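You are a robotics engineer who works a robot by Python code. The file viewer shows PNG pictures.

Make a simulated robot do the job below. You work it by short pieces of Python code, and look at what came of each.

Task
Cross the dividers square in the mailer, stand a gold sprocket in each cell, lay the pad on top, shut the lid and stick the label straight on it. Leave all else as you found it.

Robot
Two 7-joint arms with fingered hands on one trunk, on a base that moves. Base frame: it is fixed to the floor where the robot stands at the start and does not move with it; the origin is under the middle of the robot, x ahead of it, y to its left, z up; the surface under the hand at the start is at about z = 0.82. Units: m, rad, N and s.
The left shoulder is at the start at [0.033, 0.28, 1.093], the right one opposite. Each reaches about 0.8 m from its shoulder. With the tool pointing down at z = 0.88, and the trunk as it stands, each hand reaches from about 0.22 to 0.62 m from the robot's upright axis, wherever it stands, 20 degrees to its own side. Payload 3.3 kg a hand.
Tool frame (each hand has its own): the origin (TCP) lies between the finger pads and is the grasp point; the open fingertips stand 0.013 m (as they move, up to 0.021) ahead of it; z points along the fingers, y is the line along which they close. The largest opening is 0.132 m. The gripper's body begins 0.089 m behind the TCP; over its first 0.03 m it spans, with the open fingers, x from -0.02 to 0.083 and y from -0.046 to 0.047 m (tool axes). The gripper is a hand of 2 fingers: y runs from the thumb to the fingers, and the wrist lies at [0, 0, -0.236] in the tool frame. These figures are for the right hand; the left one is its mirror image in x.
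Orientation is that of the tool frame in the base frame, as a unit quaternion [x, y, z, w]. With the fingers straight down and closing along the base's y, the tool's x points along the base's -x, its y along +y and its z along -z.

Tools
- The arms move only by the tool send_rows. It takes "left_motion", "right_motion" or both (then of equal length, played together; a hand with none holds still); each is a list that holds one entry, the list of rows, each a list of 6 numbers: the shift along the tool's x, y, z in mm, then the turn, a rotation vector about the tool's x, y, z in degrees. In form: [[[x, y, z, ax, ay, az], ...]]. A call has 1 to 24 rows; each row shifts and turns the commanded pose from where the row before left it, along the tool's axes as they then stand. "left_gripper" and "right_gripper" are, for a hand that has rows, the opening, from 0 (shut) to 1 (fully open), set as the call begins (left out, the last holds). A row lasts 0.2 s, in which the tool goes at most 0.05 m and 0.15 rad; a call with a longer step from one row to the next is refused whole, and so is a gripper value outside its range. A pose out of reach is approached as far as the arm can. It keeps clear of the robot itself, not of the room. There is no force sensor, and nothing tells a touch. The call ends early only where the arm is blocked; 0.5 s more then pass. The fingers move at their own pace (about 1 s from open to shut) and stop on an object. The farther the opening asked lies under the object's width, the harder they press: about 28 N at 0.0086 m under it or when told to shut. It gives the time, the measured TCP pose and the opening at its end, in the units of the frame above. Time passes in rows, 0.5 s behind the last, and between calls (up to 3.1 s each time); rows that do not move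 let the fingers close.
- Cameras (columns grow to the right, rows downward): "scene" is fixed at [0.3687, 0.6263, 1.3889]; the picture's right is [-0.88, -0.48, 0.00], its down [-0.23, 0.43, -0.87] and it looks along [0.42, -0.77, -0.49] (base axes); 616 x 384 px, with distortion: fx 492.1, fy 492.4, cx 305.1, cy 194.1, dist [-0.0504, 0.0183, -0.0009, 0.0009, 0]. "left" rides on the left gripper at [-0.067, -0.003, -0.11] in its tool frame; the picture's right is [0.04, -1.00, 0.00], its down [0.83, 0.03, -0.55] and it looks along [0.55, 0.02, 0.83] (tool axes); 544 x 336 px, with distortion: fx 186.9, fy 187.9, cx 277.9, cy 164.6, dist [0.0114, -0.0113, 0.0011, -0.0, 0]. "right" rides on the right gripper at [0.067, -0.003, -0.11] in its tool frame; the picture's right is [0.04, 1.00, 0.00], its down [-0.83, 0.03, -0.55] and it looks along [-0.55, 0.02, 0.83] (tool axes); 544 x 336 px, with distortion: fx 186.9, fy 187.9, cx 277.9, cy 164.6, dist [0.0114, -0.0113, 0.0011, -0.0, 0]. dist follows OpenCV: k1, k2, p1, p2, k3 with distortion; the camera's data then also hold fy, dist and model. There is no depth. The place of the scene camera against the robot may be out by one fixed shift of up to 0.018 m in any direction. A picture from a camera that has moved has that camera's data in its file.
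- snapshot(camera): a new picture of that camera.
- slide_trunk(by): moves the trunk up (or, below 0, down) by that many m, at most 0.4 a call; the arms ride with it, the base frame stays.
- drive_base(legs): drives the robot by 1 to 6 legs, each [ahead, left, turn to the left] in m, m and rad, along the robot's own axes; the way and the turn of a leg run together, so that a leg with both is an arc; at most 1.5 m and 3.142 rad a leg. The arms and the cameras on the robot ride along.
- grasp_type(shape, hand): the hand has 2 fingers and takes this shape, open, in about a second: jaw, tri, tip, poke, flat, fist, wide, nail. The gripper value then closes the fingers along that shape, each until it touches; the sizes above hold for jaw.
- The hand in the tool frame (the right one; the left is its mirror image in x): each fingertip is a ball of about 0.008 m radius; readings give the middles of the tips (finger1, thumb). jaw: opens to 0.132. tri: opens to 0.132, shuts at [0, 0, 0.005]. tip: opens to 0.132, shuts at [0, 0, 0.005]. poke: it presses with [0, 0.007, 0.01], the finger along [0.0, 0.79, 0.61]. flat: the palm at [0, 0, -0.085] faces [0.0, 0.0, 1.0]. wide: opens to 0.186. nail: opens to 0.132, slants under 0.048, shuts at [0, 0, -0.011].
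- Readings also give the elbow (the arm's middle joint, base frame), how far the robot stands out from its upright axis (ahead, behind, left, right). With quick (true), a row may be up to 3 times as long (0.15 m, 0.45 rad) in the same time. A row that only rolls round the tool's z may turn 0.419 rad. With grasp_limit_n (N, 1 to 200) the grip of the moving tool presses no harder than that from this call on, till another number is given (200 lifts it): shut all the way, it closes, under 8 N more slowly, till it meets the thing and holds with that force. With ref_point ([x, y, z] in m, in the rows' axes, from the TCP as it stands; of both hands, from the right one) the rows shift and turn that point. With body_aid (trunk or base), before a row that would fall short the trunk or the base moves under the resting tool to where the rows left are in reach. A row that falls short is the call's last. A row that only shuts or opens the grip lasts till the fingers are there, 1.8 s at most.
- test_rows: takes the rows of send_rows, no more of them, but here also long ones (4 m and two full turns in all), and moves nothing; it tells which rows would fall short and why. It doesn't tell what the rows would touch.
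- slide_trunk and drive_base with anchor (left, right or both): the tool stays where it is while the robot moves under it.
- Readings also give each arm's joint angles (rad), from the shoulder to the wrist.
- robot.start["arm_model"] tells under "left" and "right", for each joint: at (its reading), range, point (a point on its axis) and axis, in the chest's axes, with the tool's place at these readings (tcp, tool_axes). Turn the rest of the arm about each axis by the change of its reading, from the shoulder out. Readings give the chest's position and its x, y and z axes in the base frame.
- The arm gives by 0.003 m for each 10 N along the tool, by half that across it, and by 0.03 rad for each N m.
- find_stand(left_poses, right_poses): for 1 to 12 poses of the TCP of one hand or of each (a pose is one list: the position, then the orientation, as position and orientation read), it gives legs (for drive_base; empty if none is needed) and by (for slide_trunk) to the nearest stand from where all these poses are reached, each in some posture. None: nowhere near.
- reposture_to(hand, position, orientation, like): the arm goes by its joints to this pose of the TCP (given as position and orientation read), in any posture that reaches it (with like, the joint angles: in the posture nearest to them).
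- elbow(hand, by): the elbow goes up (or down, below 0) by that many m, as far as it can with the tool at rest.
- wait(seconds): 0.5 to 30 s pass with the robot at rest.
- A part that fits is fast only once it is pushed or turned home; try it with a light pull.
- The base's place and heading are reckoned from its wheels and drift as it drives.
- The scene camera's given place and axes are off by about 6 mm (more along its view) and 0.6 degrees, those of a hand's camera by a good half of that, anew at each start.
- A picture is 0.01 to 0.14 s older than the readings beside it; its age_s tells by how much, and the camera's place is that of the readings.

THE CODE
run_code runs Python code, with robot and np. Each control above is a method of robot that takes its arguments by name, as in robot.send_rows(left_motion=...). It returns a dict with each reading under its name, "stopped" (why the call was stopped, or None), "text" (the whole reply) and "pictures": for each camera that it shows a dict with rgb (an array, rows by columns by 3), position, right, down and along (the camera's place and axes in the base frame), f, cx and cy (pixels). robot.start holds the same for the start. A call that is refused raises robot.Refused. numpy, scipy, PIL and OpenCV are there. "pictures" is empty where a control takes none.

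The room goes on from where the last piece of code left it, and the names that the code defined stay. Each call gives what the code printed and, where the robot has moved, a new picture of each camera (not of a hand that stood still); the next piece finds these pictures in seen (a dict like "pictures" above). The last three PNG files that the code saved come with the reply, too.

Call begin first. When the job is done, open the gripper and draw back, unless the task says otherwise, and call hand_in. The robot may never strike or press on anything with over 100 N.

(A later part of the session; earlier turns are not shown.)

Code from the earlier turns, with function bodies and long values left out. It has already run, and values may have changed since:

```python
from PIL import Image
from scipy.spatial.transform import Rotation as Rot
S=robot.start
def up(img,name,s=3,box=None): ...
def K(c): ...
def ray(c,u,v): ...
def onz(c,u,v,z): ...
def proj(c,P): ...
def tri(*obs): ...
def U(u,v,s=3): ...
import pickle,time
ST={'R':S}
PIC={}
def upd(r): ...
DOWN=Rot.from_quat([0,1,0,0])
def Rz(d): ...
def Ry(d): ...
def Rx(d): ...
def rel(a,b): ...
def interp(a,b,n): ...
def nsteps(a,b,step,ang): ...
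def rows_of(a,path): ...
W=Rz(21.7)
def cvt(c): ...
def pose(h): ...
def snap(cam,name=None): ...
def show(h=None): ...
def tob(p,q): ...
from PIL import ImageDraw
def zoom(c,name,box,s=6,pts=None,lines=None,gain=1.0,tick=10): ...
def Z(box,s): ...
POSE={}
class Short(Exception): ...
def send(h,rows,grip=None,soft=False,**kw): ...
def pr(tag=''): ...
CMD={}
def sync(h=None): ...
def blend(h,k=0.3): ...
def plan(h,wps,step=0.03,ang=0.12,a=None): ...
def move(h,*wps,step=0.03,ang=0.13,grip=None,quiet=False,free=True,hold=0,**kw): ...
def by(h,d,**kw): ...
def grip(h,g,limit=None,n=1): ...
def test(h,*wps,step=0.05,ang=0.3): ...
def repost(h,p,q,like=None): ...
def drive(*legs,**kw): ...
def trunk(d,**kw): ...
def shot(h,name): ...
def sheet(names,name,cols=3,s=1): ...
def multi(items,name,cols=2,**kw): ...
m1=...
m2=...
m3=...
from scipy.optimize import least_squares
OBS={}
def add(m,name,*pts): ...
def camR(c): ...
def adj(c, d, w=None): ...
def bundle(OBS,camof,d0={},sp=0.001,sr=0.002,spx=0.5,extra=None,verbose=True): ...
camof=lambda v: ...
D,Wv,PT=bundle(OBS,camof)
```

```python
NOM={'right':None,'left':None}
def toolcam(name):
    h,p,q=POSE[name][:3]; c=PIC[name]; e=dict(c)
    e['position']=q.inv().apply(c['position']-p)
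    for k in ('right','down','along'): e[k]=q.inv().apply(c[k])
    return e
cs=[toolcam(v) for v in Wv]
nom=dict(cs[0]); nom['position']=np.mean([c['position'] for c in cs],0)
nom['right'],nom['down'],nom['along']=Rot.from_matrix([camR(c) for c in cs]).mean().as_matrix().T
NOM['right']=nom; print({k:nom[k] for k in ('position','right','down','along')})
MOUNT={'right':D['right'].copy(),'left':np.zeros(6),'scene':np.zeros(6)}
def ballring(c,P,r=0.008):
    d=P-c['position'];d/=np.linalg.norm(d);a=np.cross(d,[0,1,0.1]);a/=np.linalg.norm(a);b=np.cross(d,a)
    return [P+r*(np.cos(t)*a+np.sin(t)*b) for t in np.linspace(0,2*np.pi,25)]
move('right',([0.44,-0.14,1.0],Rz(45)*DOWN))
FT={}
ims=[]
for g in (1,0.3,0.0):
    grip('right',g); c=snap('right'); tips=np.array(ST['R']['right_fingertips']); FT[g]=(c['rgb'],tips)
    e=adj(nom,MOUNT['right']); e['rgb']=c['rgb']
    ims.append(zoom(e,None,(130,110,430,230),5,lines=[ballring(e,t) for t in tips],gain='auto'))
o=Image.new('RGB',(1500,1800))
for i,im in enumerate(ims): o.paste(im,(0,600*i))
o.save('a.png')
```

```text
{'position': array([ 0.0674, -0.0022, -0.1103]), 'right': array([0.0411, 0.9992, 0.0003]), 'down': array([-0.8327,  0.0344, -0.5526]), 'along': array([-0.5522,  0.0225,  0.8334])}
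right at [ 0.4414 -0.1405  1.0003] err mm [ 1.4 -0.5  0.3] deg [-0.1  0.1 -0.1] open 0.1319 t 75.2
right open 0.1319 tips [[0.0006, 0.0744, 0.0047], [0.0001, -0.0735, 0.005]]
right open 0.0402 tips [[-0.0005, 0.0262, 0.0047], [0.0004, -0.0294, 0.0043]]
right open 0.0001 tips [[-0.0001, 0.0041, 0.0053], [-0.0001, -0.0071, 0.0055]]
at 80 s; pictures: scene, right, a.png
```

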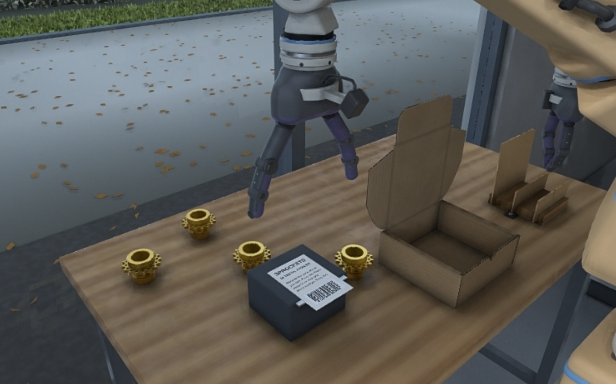

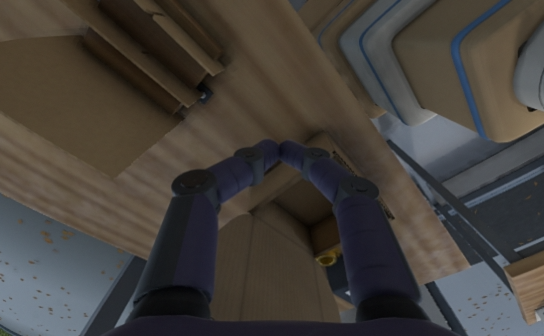

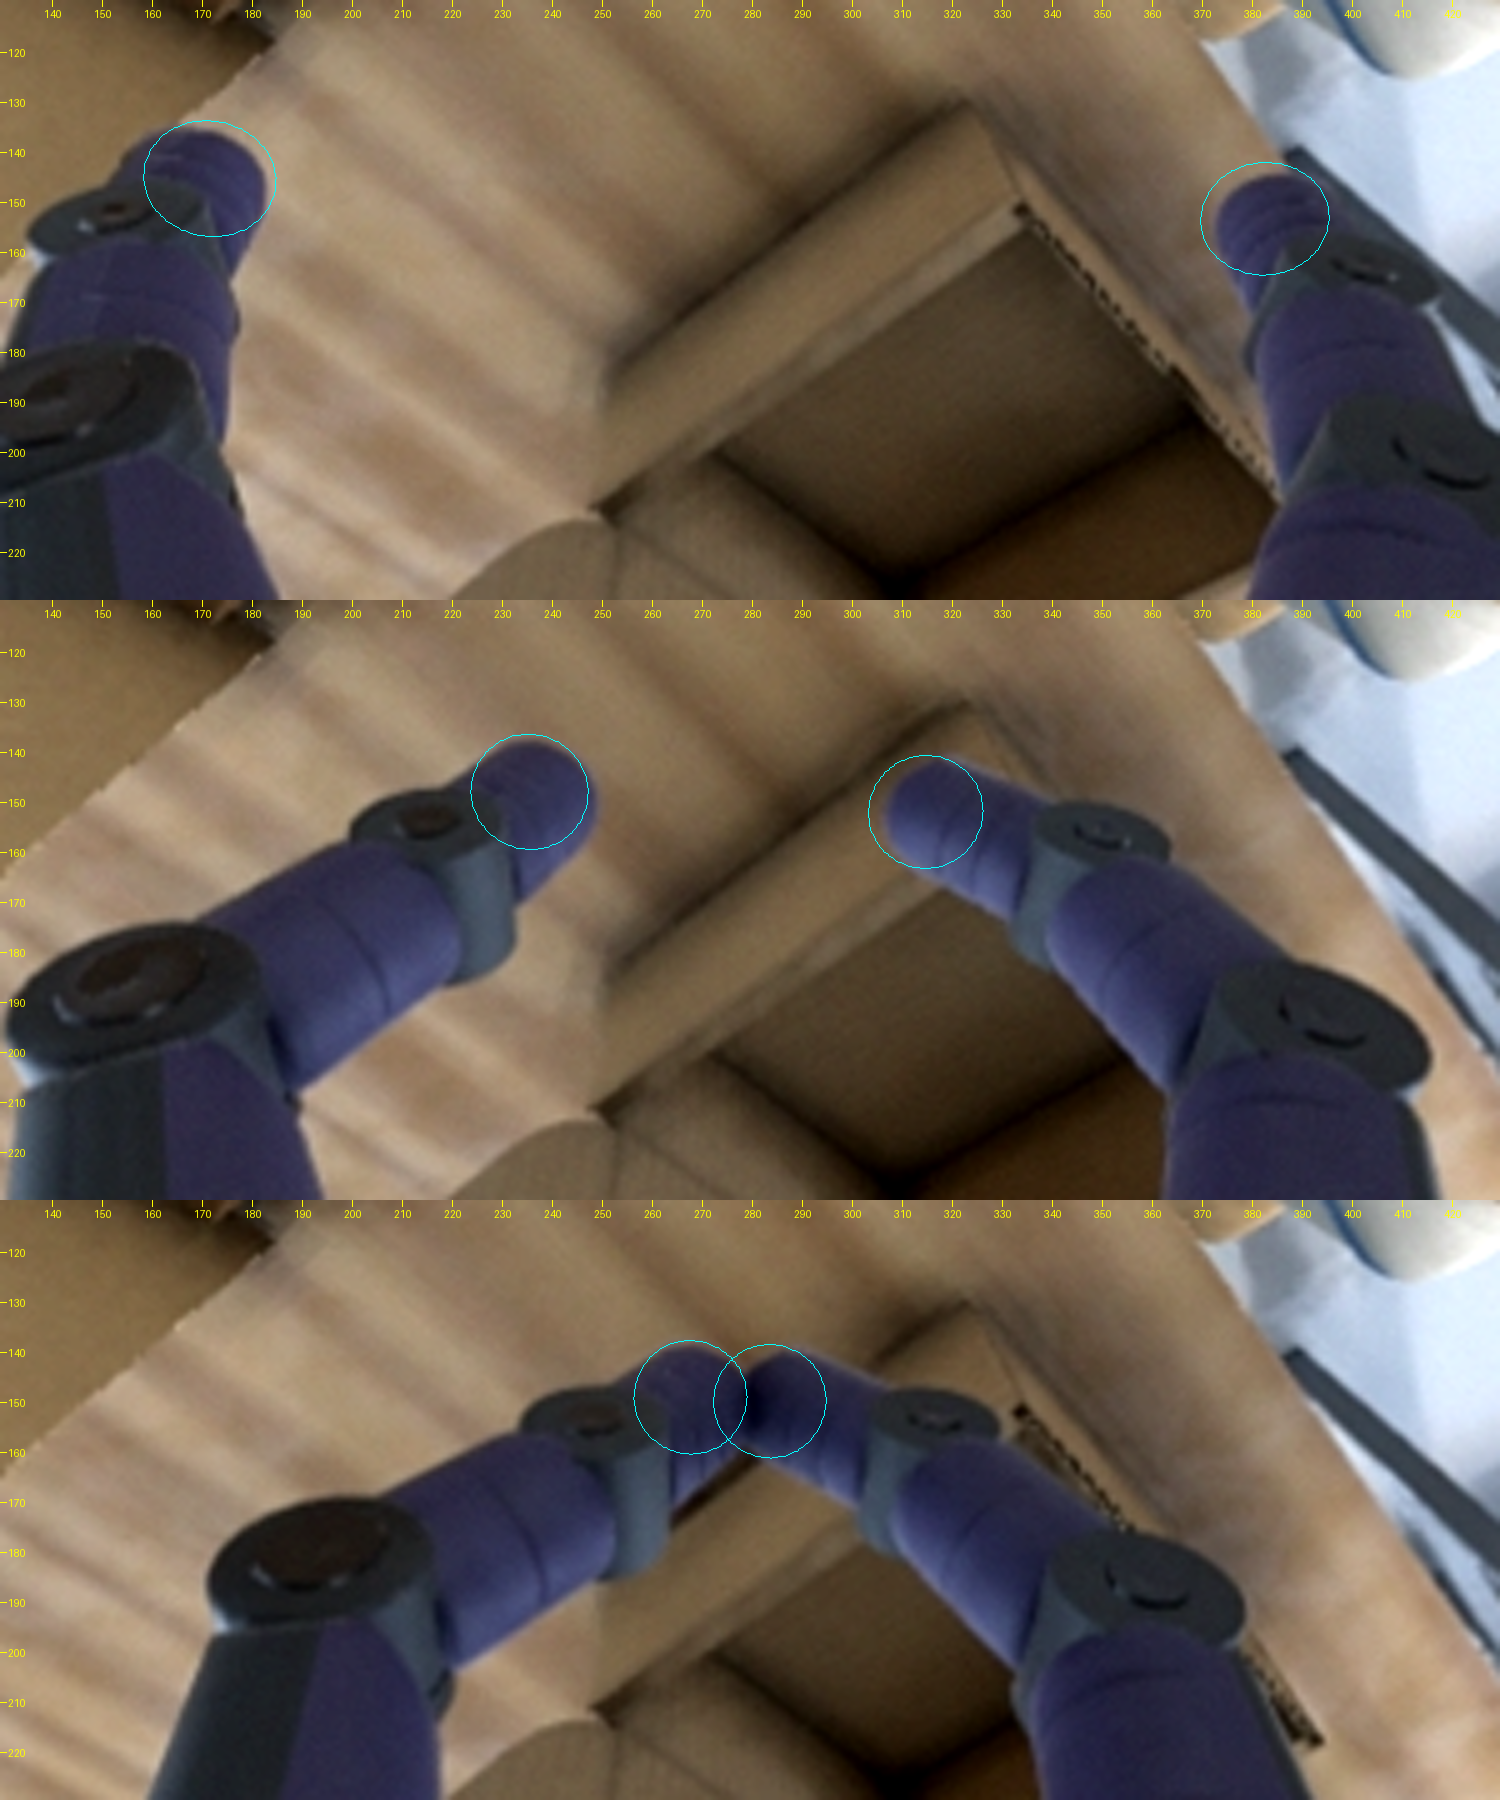

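```python
e=adj(nom,MOUNT['right'])
def onplane(c,u,v,n,d):
    o,r=ray(c,u,v); n=np.array(n,float); return o+r*(d-o@n)/(r@n)
for g,pts in {0.3:[(153,185),(131,193),(215,153),(200,156),(394,194),(416,201),(350,156),(364,159),(133,230)],0:[(193,178),(171,187),(247,153),(234,156),(358,188),(379,192),(317,154),(330,155),(160,230)]}.items():
    print(g,[onplane(e,u,v,[1,0,0],0.012)[1:].round(3).tolist() for u,v in pts])
AM=S['arm_model']
def fk(h,q,full=False):
    m=AM[h]; R=np.eye(3); t=np.zeros(3); pts=[];axs=[]
    for i in range(7):
        a=np.array(m['axis'][i]);a=a/np.linalg.norm(a);p=np.array(m['point'][i])
        pts.append(R@p+t);axs.append(R@a)
        Ri=Rot.from_rotvec(a*(q[i]-m['at'][i])).as_matrix()
        t=t+R@(p-Ri@p); R=R@Ri
    P=R@np.array(m['tcp'])+t; Q=R@np.array(m['tool_axes']).T
    return (P,Q,np.array(pts),np.array(axs)) if full else (P,Q)
def chest():
    r=ST['R']; return W.apply(r['chest position']),W.as_matrix()@np.array(r['chest axes']).T
cp,cR=chest()
for h in ('left','right'):
    P,Q=fk(h,ST['R'][h+'_joint angles']); print(h,cp+cR@P,pose(h)[0],np.degrees((Rot.from_matrix(cR@Q)*pose(h)[1].inv()).as_rotvec()))
def ik(h,p,q,seeds=12,ch=None,q0=None,top=3):
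    cp,cR=ch or chest(); pt=cR.T@(np.array(p)-cp); Rt=cR.T@q.as_matrix()
    lo,hi=np.array(AM[h]['range']).T; lo=lo.copy(); lo[1]=-0.2; mid=(lo+hi)/2;hw=(hi-lo)/2
    def f(x):
        P,Q=fk(h,x); return np.concatenate([(P-pt)*100,Rot.from_matrix(Q@Rt.T).as_rotvec()*20,0.05*((x-mid)/hw)**3])
    out=[];rng=np.random.default_rng(0)
    st=[np.array(q0 if q0 is not None else ST['R'][h+'_joint angles'])]+[rng.uniform(lo,hi) for _ in range(seeds)]
    for x in st:
        s=least_squares(f,np.clip(x,lo+1e-3,hi-1e-3),bounds=(lo,hi),max_nfev=60)
        err=np.linalg.norm(s.fun[:6])
        if err<0.2 and not any(np.abs(s.x-o[1]).max()<0.3 for o in out):
            out.append((round(float(np.min(np.minimum(s.x-lo,hi-s.x))),2),s.x.round(2),(cp+cR@fk(h,s.x,True)[2][3]).round(2)))
    return sorted(out,key=lambda o:-o[0])[:top]
t=time.time();print(ik('right',[0.507,0.03,0.878],Rz(90)*DOWN),time.time()-t)
print(ik('right',[0.523,-0.285,0.878],Rz(90)*DOWN))
```

```text
0.3 [[-0.052, -0.05], [-0.058, -0.055], [-0.035, -0.023], [-0.041, -0.026], [0.049, -0.051], [0.056, -0.055], [0.04, -0.02], [0.047, -0.023], [-0.047, -0.072]]
0 [[-0.038, -0.045], [-0.045, -0.051], [-0.018, -0.021], [-0.024, -0.025], [0.035, -0.048], [0.043, -0.05], [0.022, -0.02], [0.029, -0.02], [-0.039, -0.072]]
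left [0.5021 0.3851 1.1006] [0.506  0.385  1.0981] [ 0.0324 -0.2466  0.0366]
right [ 0.4375 -0.1403  1.0021] [ 0.4414 -0.1401  1.0002] [-0.0447 -0.309  -0.0736]
[(0.0, array([ 1.45, -0.2 , -1.88,  1.17, -1.26, -0.  , -0.19]), array([ 0.44, -0.15,  1.25]))] 1.4633703231811523
[(0.34, array([ 1.55,  0.75, -2.  ,  1.66, -1.12, -0.06, -0.67]), array([ 0.4 , -0.41,  1.27]))]
at 80 s; pictures: none, as the robot has not moved
```

```python
def cam(h,name=None,usecmd=0.5):
    c=snap(h); 
    if h=='scene':
        e=adj(c,MOUNT[h])
    else:
        if name: POSE[name]=(h,)+pose(h)+CMD[h]
        e=adj(c,MOUNT[h])
    if name: PIC[name]=c; CAM[name]=e
    return e
CAM={v:adj(PIC[v],D['right'],Wv[v]) for v in Wv}
def plate(c0,yaw,L=0.15,H=0.06):
    d=np.array([np.cos(np.radians(yaw)),np.sin(np.radians(yaw)),0])*L/2; c0=np.array(c0,float); dz=np.array([0,0,-H])
    return [c0-d+dz,c0-d,c0+d,c0+d+dz]
A0=np.array([0.4744,-0.2857,0.884]);B0=np.array([0.5232,-0.2850,0.884])
QB=Rz(91)*DOWN
move('right',([0.48,-0.25,1.0],QB),([0.515,-0.285,1.0],QB),grip=0.12)
move('right',([0.518,-0.285,0.96],QB),([0.521,-0.285,0.91],QB),step=0.015,hold=2)
c=cam('right','a11')
zoom(c,'a.png',(170,20,400,250),6,lines=[plate(A0,91),plate(B0,91)],gain='auto'); show('right'); print(ST['R']['right_fingertips'])
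```

```text
right at [ 0.5145 -0.2841  0.9992] err mm [-0.5  0.9 -0.8] deg [ 0.   0.  -0.1] open 0.0152 t 82.7
right at [ 0.5199 -0.2851  0.9086] err mm [-1.1 -0.1 -1.4] deg [ 0.   0.  -0.1] open 0.0152 t 84.7
right p [ 0.5199 -0.2851  0.9086] z [ 0.  0. -1.] y [-1.    -0.016  0.   ] open 0.0152 q [ 1.78  0.74 -2.21  1.8  -1.04  0.03 -0.56] elb [ 0.4  -0.41  1.32]
 chest [0.1539 0.0461 1.2869] base [0.1551, -0.0125, -0.383] trunk [-0.571, 0.19]
[[-0.0003, 0.0162, 0.0051], [-0.0005, -0.0164, 0.0046]]
at 85 s; pictures: scene, right, a.png
```

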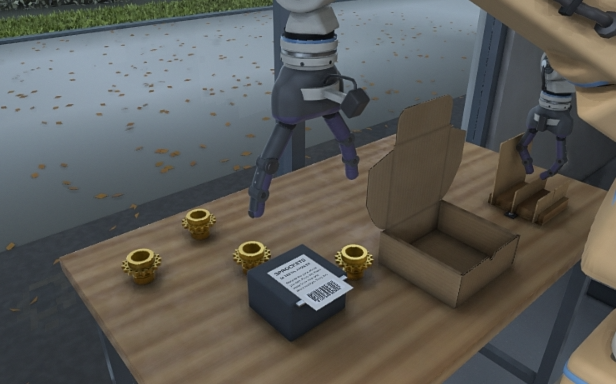

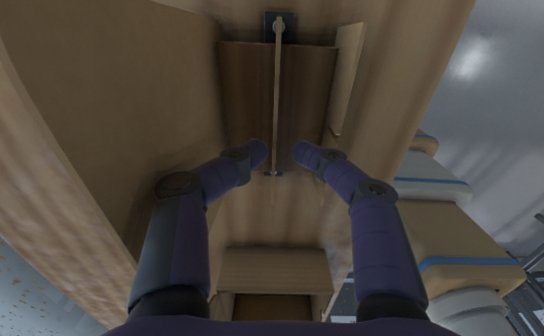

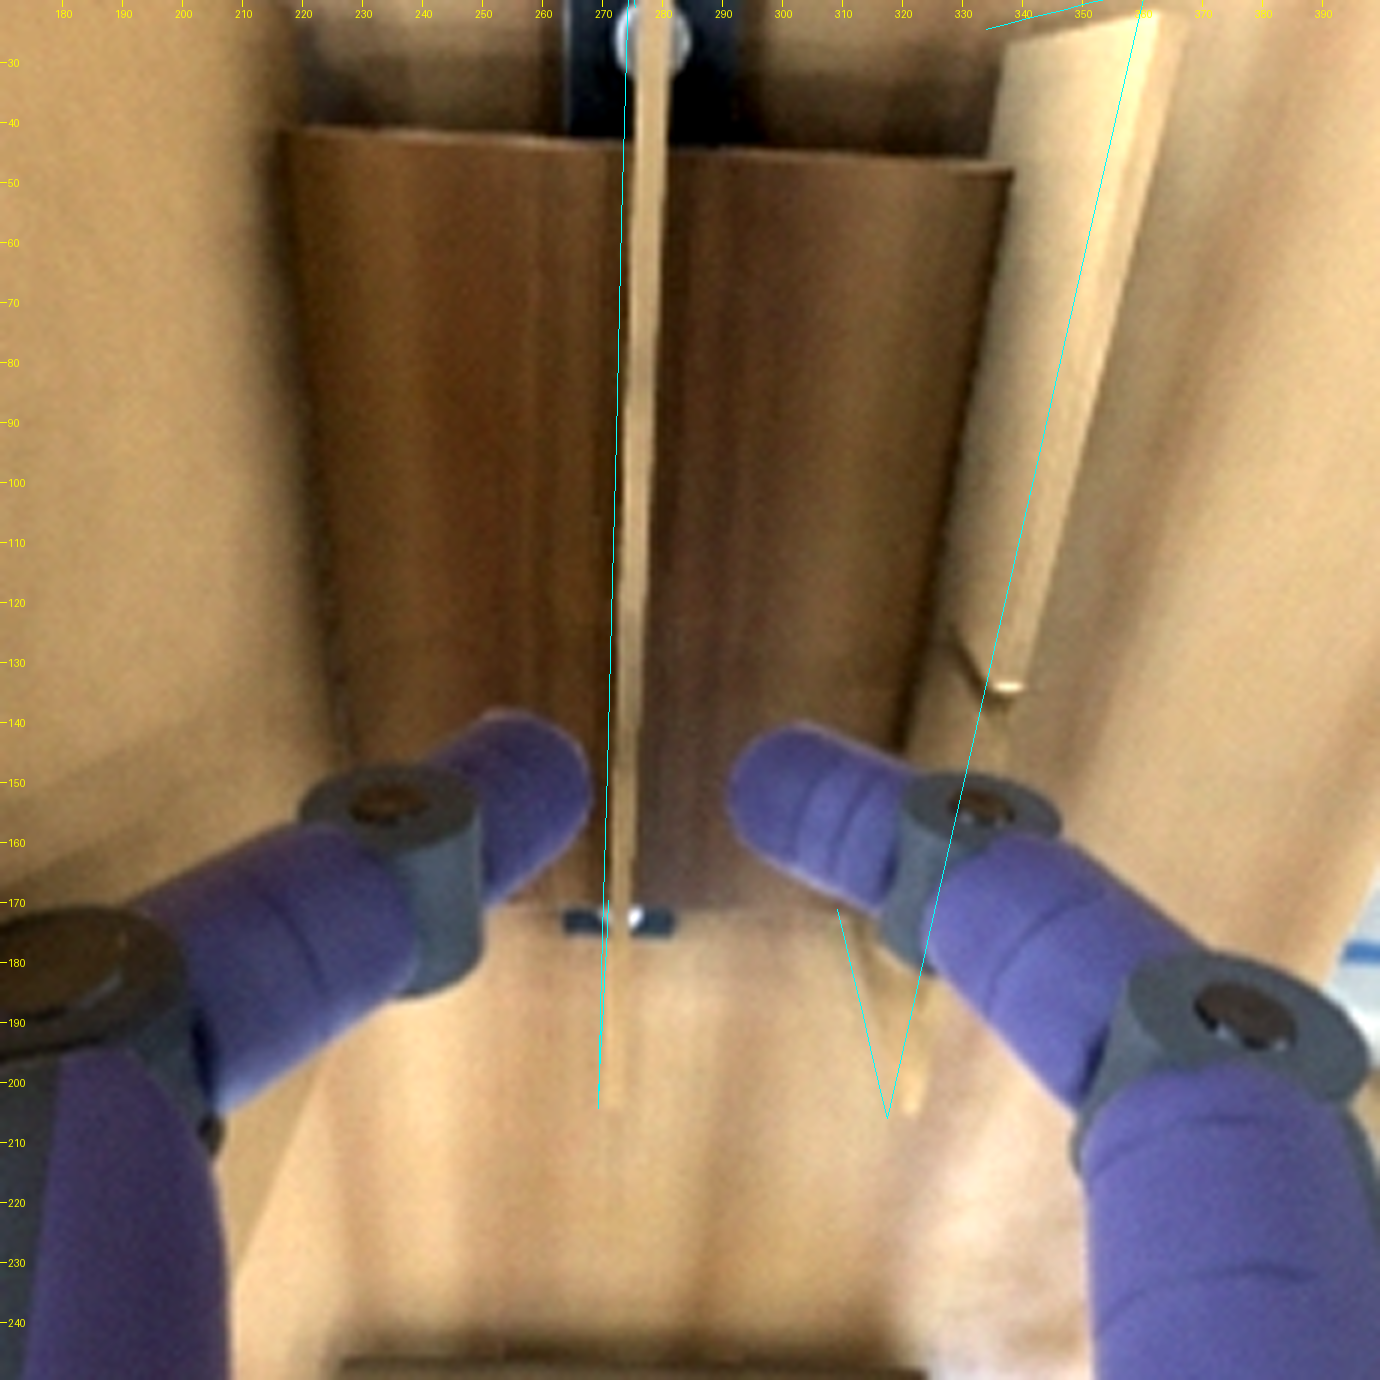

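```python
def tcam(h): return adj(NOM[h],MOUNT[h])
def atpose(h,p,q,rgb=None):
    e=dict(tcam(h)); e['position']=p+q.apply(e['position'])
    for k in ('right','down','along'): e[k]=q.apply(e[k])
    e['rgb']=rgb; return e
def cam(h,name=None):
    c=snap(h)
    if h=='scene': e=adj(c,MOUNT[h])
    else:
        p,q=pose(h);P,Q=CMD[h]
        if np.linalg.norm(p-P)<0.005: p=(p+2*P)/3; q=Rot.concatenate([q,Q]).mean()
        e=atpose(h,p,q,c['rgb'])
        t=dict(tcam(h)); t['rgb']=c['rgb']; e['tool']=t
        if name:
            POSE[name]=(h,p,q)+CMD[h]
            c=dict(c); n=NOM[h]; c['position']=p+q.apply(n['position'])
            for k in ('right','down','along'): c[k]=q.apply(n[k])
    if name: PIC[name]=c; CAM[name]=e
    return e
c=cam('right','a11'); z=Z((170,20),6)
print([onz(c,*z(*p),0.884) for p in [(655,10),(628,700),(612,1105),(1165,20),(1008,688),(910,1112)]], onz(c,279,16,0.884))
move('right',([0.5225,-0.285,0.879],QB),step=0.01,hold=2)
c=cam('right','a12')
zoom(c,'a.png',(170,0,400,230),6,lines=[plate(A0,91),plate(B0,91)],gain='auto');
```

```text
[array([ 0.5243, -0.3581,  0.884 ]), array([ 0.5232, -0.2857,  0.884 ]), array([ 0.5221, -0.2112,  0.884 ]), array([ 0.475 , -0.3605,  0.884 ]), array([ 0.4735, -0.2905,  0.884 ]), array([ 0.4715, -0.2127,  0.884 ])] [ 0.5244 -0.3605  0.884 ]
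right at [ 0.5228 -0.2844  0.8801] err mm [0.3 0.6 1.1] deg [-0.2 -0.4 -0.1] open 0.0145 t 86.4
at 86 s; pictures: scene, right, a.png
```

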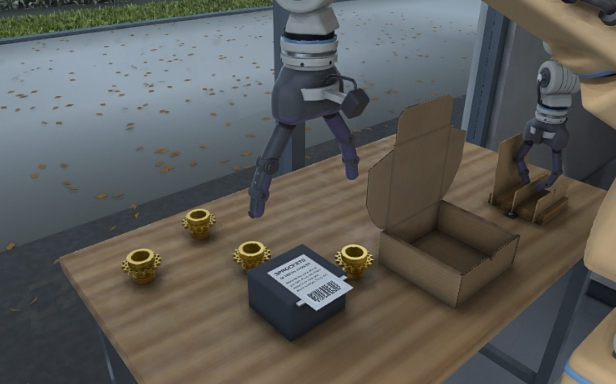

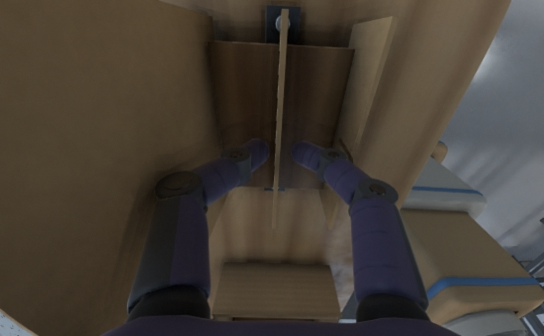

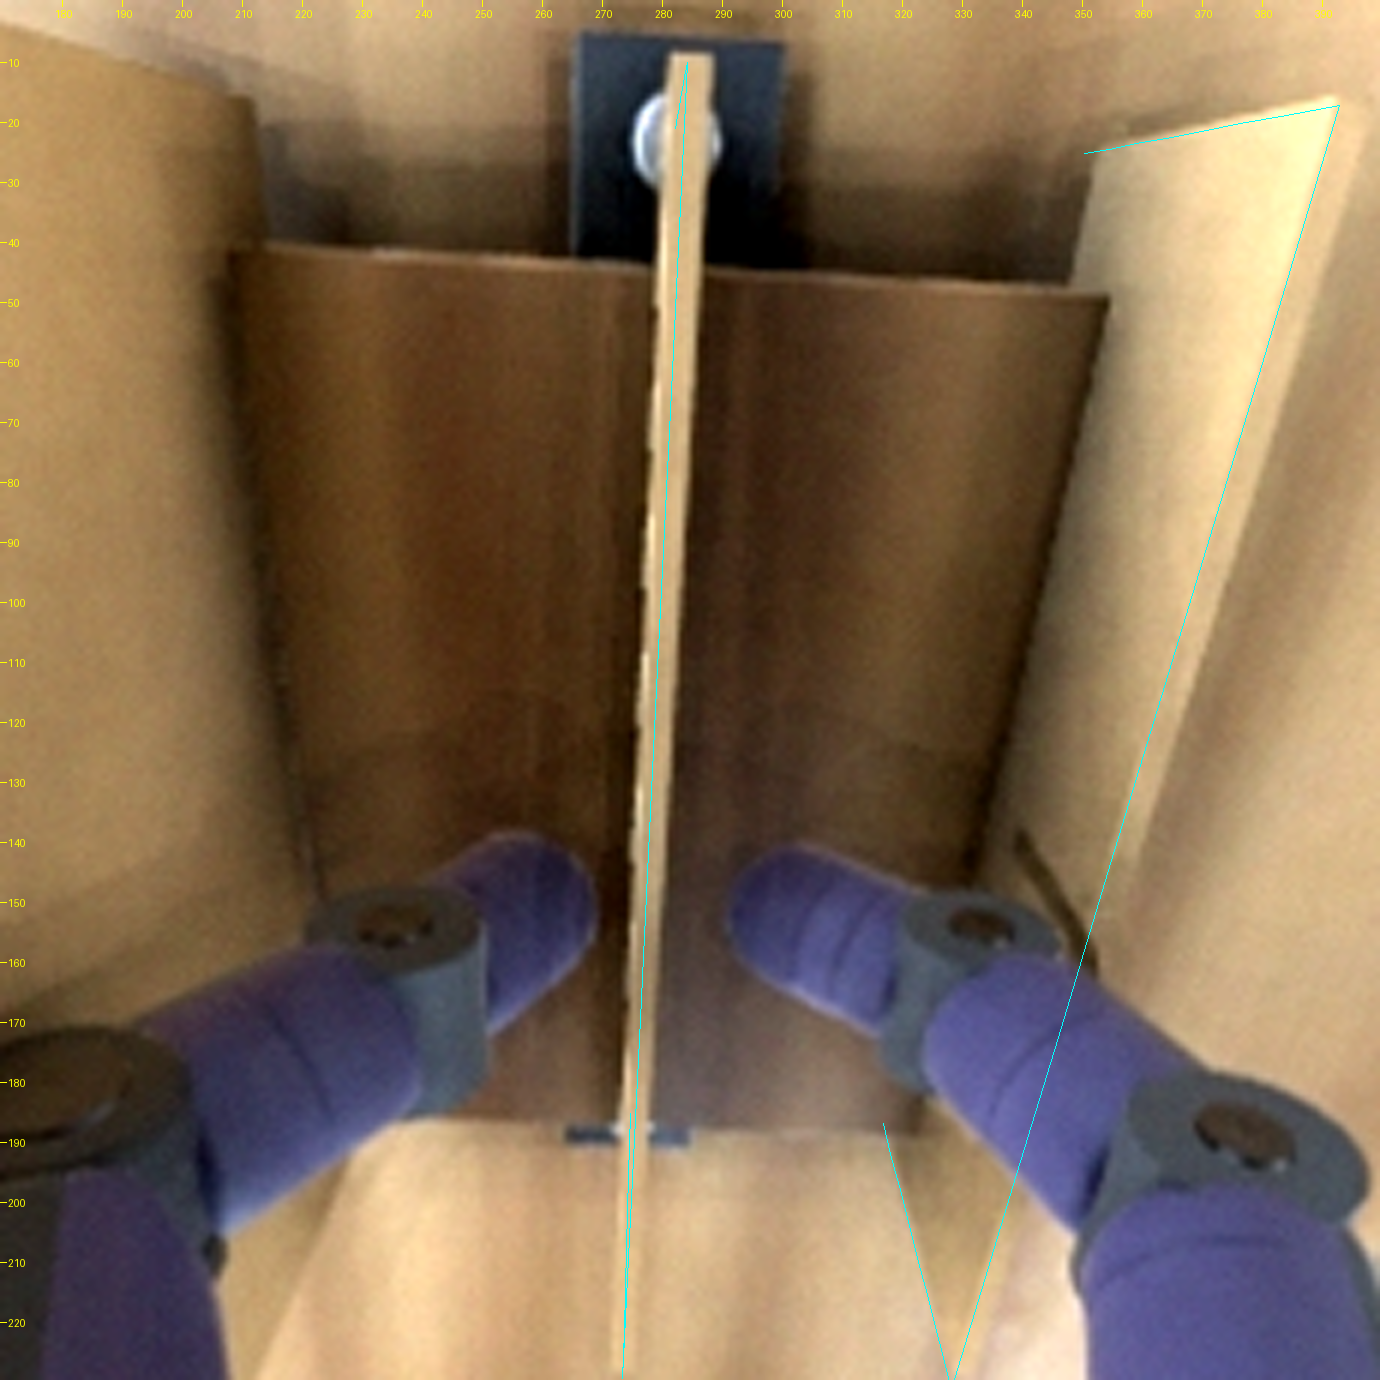

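```python
grip('right',0.0,n=2)
c=cam('right','a13')
by('right',[0,0,0.03],step=0.008); by('right',[-0.005,0,0.06],step=0.015,hold=1)
c2=cam('right','a14'); print(ST['R']['right_fingertips'])
multi([('a13',(220,0,350,250),6),('a14',(220,0,350,250),6)],'a.png',gain='auto');
```

```text
right open 0.0 tips [[0.0007, 0.0066, 0.005], [0.0, -0.0063, 0.004]]
right at [ 0.5225 -0.2838  0.909 ] err mm [-0.1  1.  -0.3] deg [ 0.1  0.1 -0.1] open 0.0 t 88.9
right at [ 0.518  -0.2837  0.966 ] err mm [ 0.4  0.9 -3.2] deg [ 0.1  0.  -0.1] open 0.0 t 90.3
[[0.0007, 0.0066, 0.005], [0.0, -0.0063, 0.004]]
at 90 s; pictures: scene, right, a.png
```

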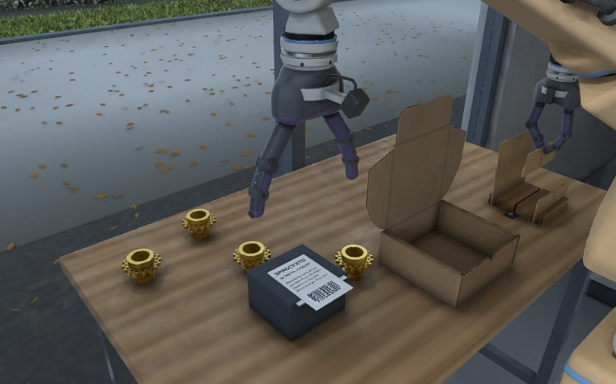

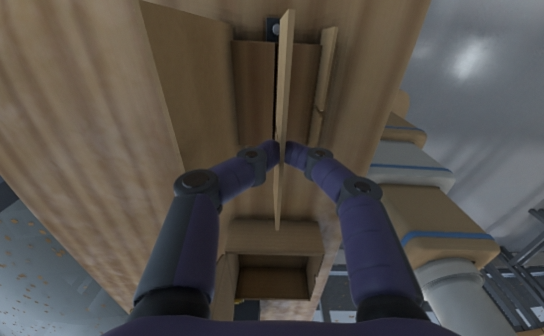

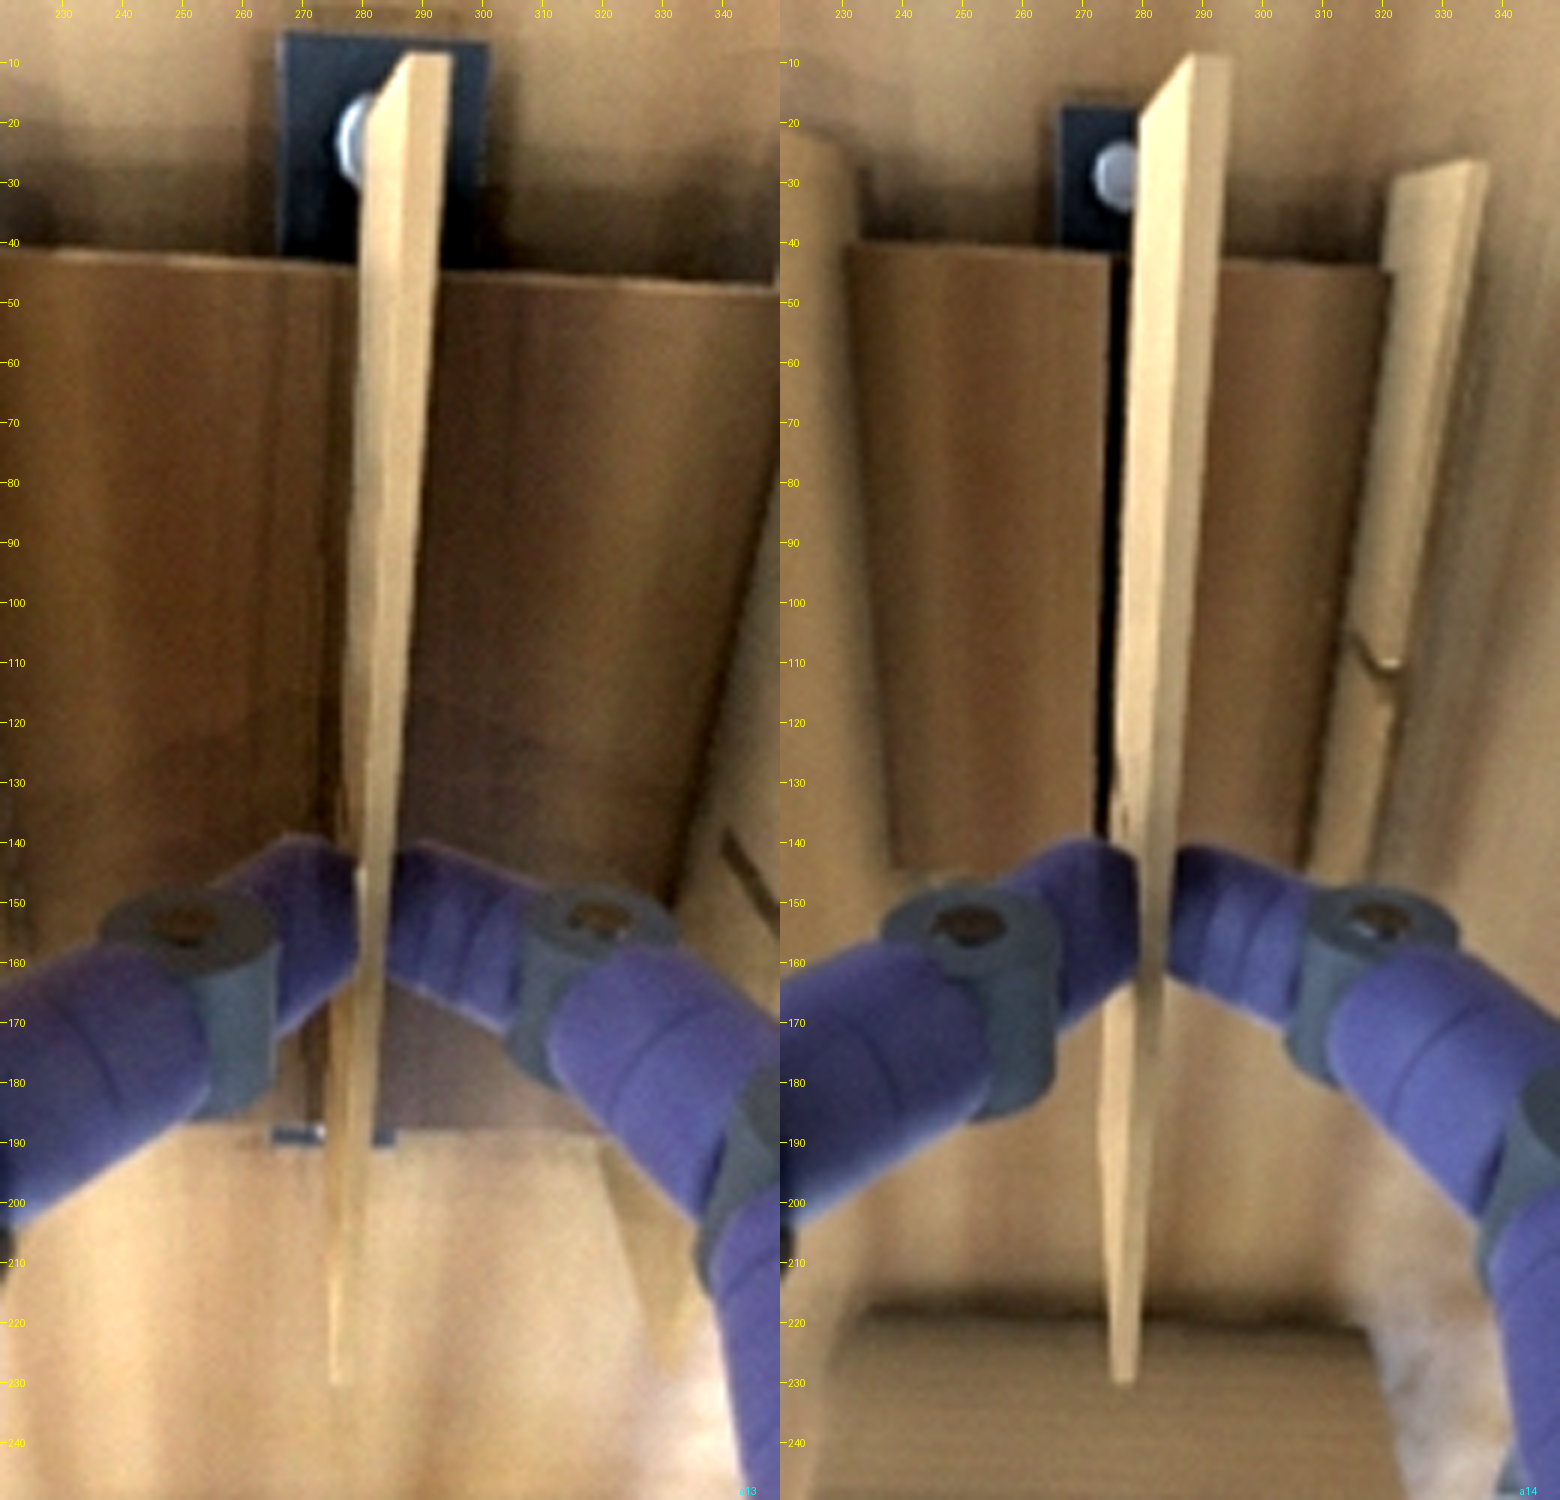

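```python
def fitpose(cams_pts,p0,q0,sp=0.01,sr=0.1,spx=0.5,verbose=True):
    # cams_pts: list of (cam, local point, (u,v))
    def f(x):
        q=Rot.from_rotvec(x[3:])*q0; p=p0+x[:3]
        return np.concatenate([(proj(c,p+q.apply(P))[0]-np.array(uv))/spx for c,P,uv in cams_pts]+[x[:3]/sp,x[3:]/sr])
    s=least_squares(f,np.zeros(6),x_scale=0.001)
    if verbose: print('res px',(s.fun[:-6]*spx).round(1),'shift mm',(s.x[:3]*1000).round(1),'rot deg',np.degrees(s.x[3:]).round(2))
    return p0+s.x[:3],Rot.from_rotvec(s.x[3:])*q0
t=CAM['a14']['tool']
L=0.0748
pB,qB=fitpose([(t,[L,0,0],(291.3,8.6)),(t,[L,-0.0015,0.06],(279.7,18.8)),(t,[-L,0,0],(276.7,230)),(t,[-L,-0.0015,0.06],(272.6,186))],np.array([0,0,-0.005]),Rot.identity(),sp=np.array([0.003,0.003,0.001]))
print(pB,'slot mouth in tool',pB+qB.apply([0,0,0.06]))
move('right',([0.474,-0.285,0.975],QB),step=0.02)
Q0=Rz(1)*DOWN
move('right',([0.474,-0.2857,0.975],Q0),ang=0.12,hold=1)
move('right',([0.474,-0.2857,0.952],Q0),step=0.01,hold=2)
c=cam('right','a15'); s=cam('scene','s3')
zoom(c,'a.png',(190,0,370,250),6,lines=[plate(A0,91)],gain='auto');
zoom(s,'b.png',(480,110,590,240),10,gain='auto');
```

```text
res px [ 0.1 -0.1 -0.1  0.5 -0.2  0.1  0.2 -0.8] shift mm [ 1.   2.3 -1.2] rot deg [2.96 0.18 0.04]
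[ 0.001   0.0023 -0.0062] slot mouth in tool [ 0.0011 -0.0008  0.0537]
right at [ 0.4747 -0.286   0.9741] err mm [ 0.7 -1.  -0.9] deg [0.2 0.1 0.4] open 0.0 t 91.6
right at [ 0.4762 -0.2848  0.9745] err mm [ 2.2  0.9 -0.5] deg [-0.2  0.2 -0.2] open 0.0 t 94.9
right at [ 0.4737 -0.2861  0.9521] err mm [-0.3 -0.4  0.1] deg [-0.1  0.1  0.2] open 0.0 t 96.0
at 96 s; pictures: scene, right, a.png, b.png
```

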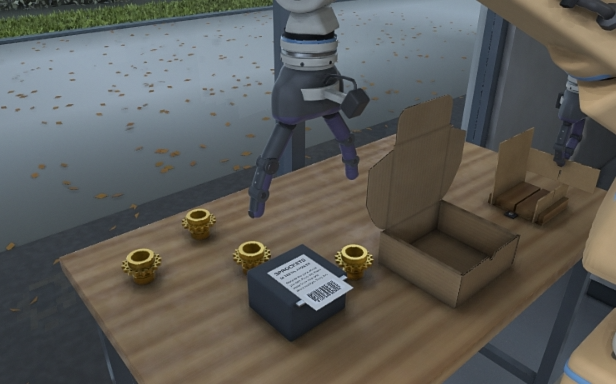

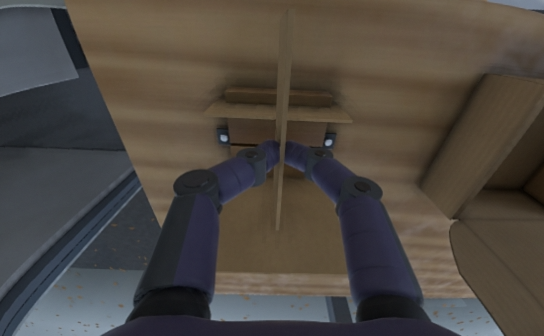

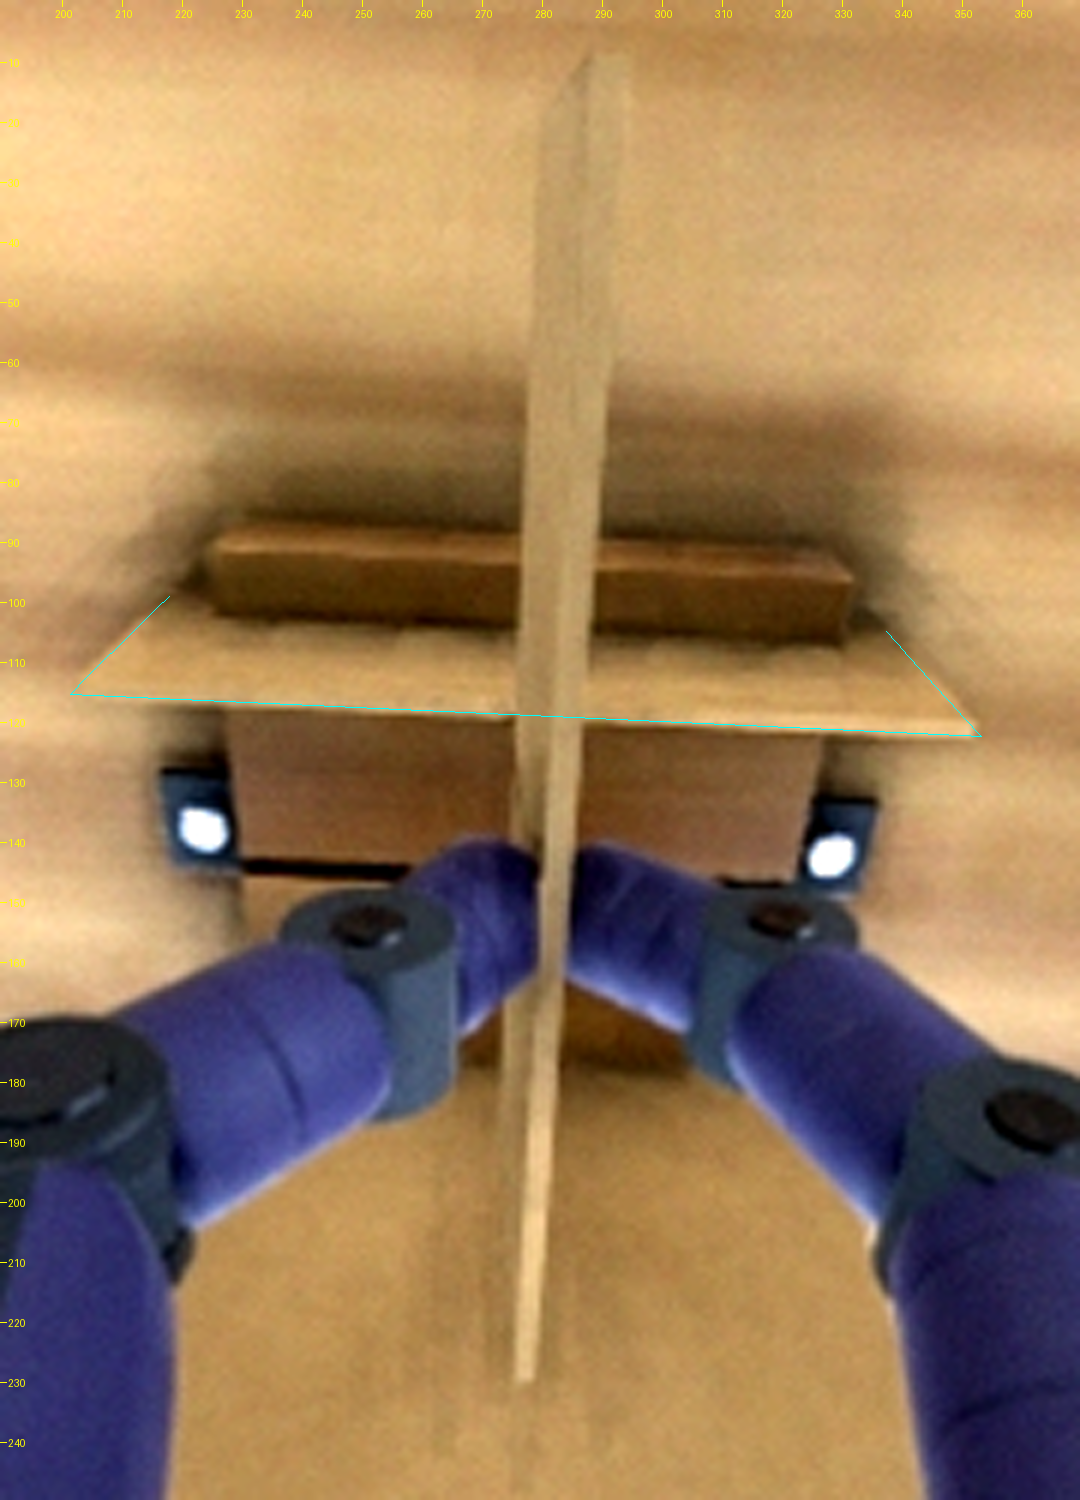

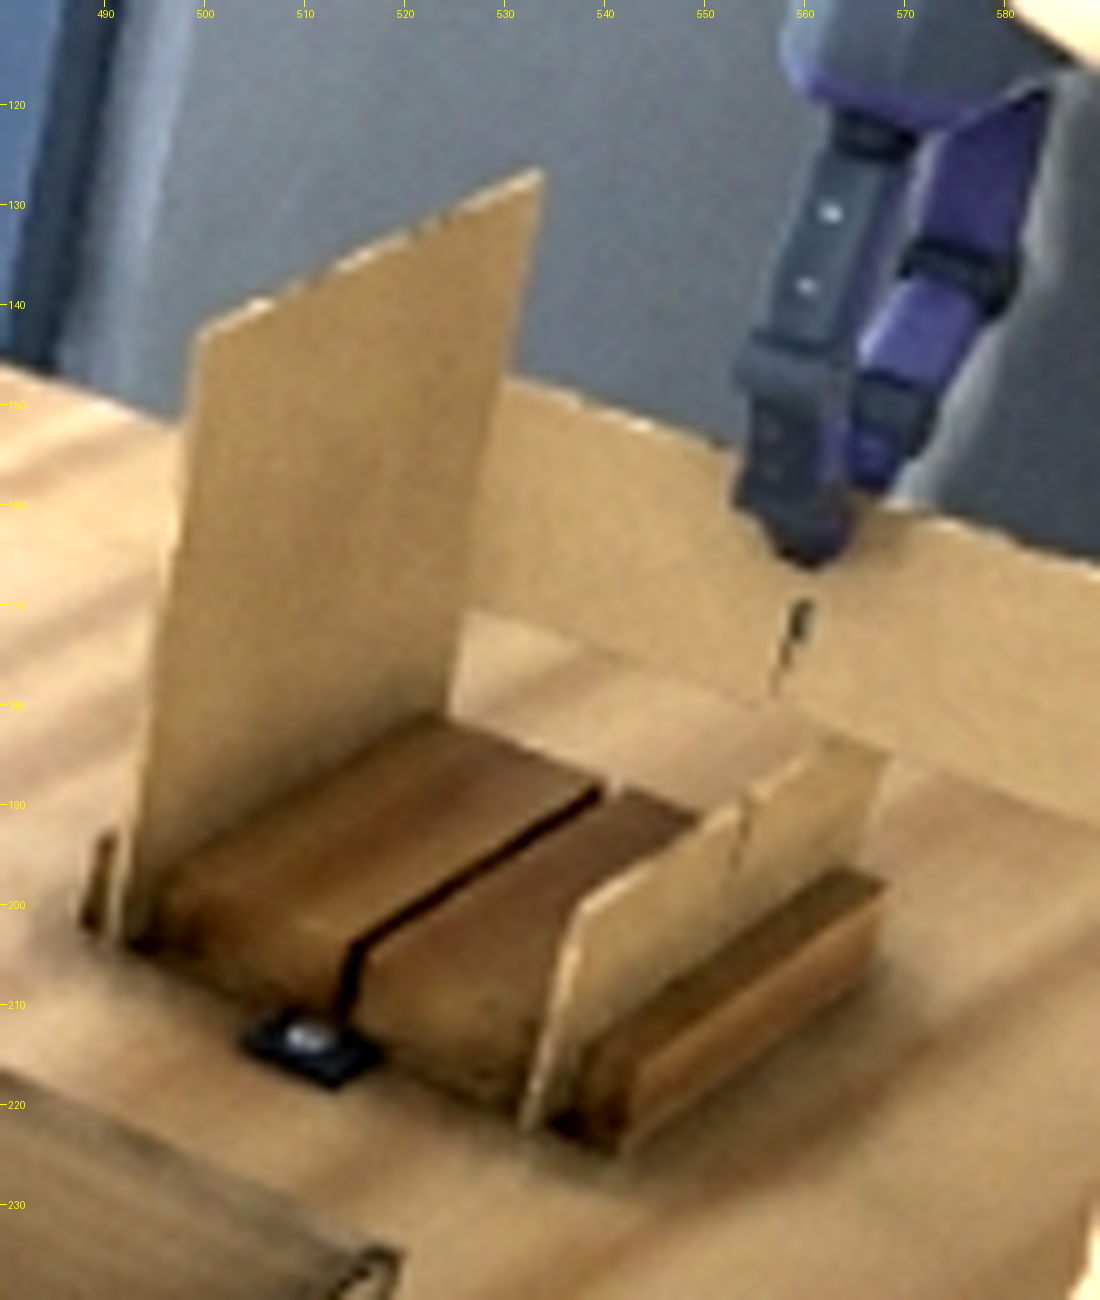

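```python
A0=np.array([0.4737,-0.2855,0.884])
def handfor(pobj,qobj,pin,qin):
    q=qobj*qin.inv(); return np.array(pobj,float)-q.apply(pin),q
def Bat(h): return handfor(A0+[0,0,h],Q0,pB,qB)
move('right',Bat(0.064),step=0.005,hold=2)
c=cam('right','a16'); print(proj(c,A0),proj(c,A0-[0,0,0.03]),proj(c['tool'],pB+qB.apply([0,0,0.06])))
s=cam('scene','s4')
move('right',Bat(0.052),step=0.003,hold=2)
c=cam('right','a17');s=cam('scene','s5')
multi([('a16',(240,0,320,250),6),('a17',(240,0,320,250),6)],'a.png',gain='auto');
multi([('s4',(520,150,590,230),10),('s5',(520,150,590,230),10)],'b.png',gain='auto');
```

```text
right at [ 0.4743 -0.2871  0.9433] err mm [-0.4  0.4  1.6] deg [-0.2 -0.1  0. ] open 0.0 t 97.1
[[276.6477 120.6936]] [[275.4119 110.3493]] [[276.9814 122.4914]]
right at [ 0.4741 -0.2883  0.93  ] err mm [-0.6 -0.8  0.3] deg [-0.2 -0.1  0. ] open 0.0 t 98.6
at 99 s; pictures: scene, right, a.png, b.png
```

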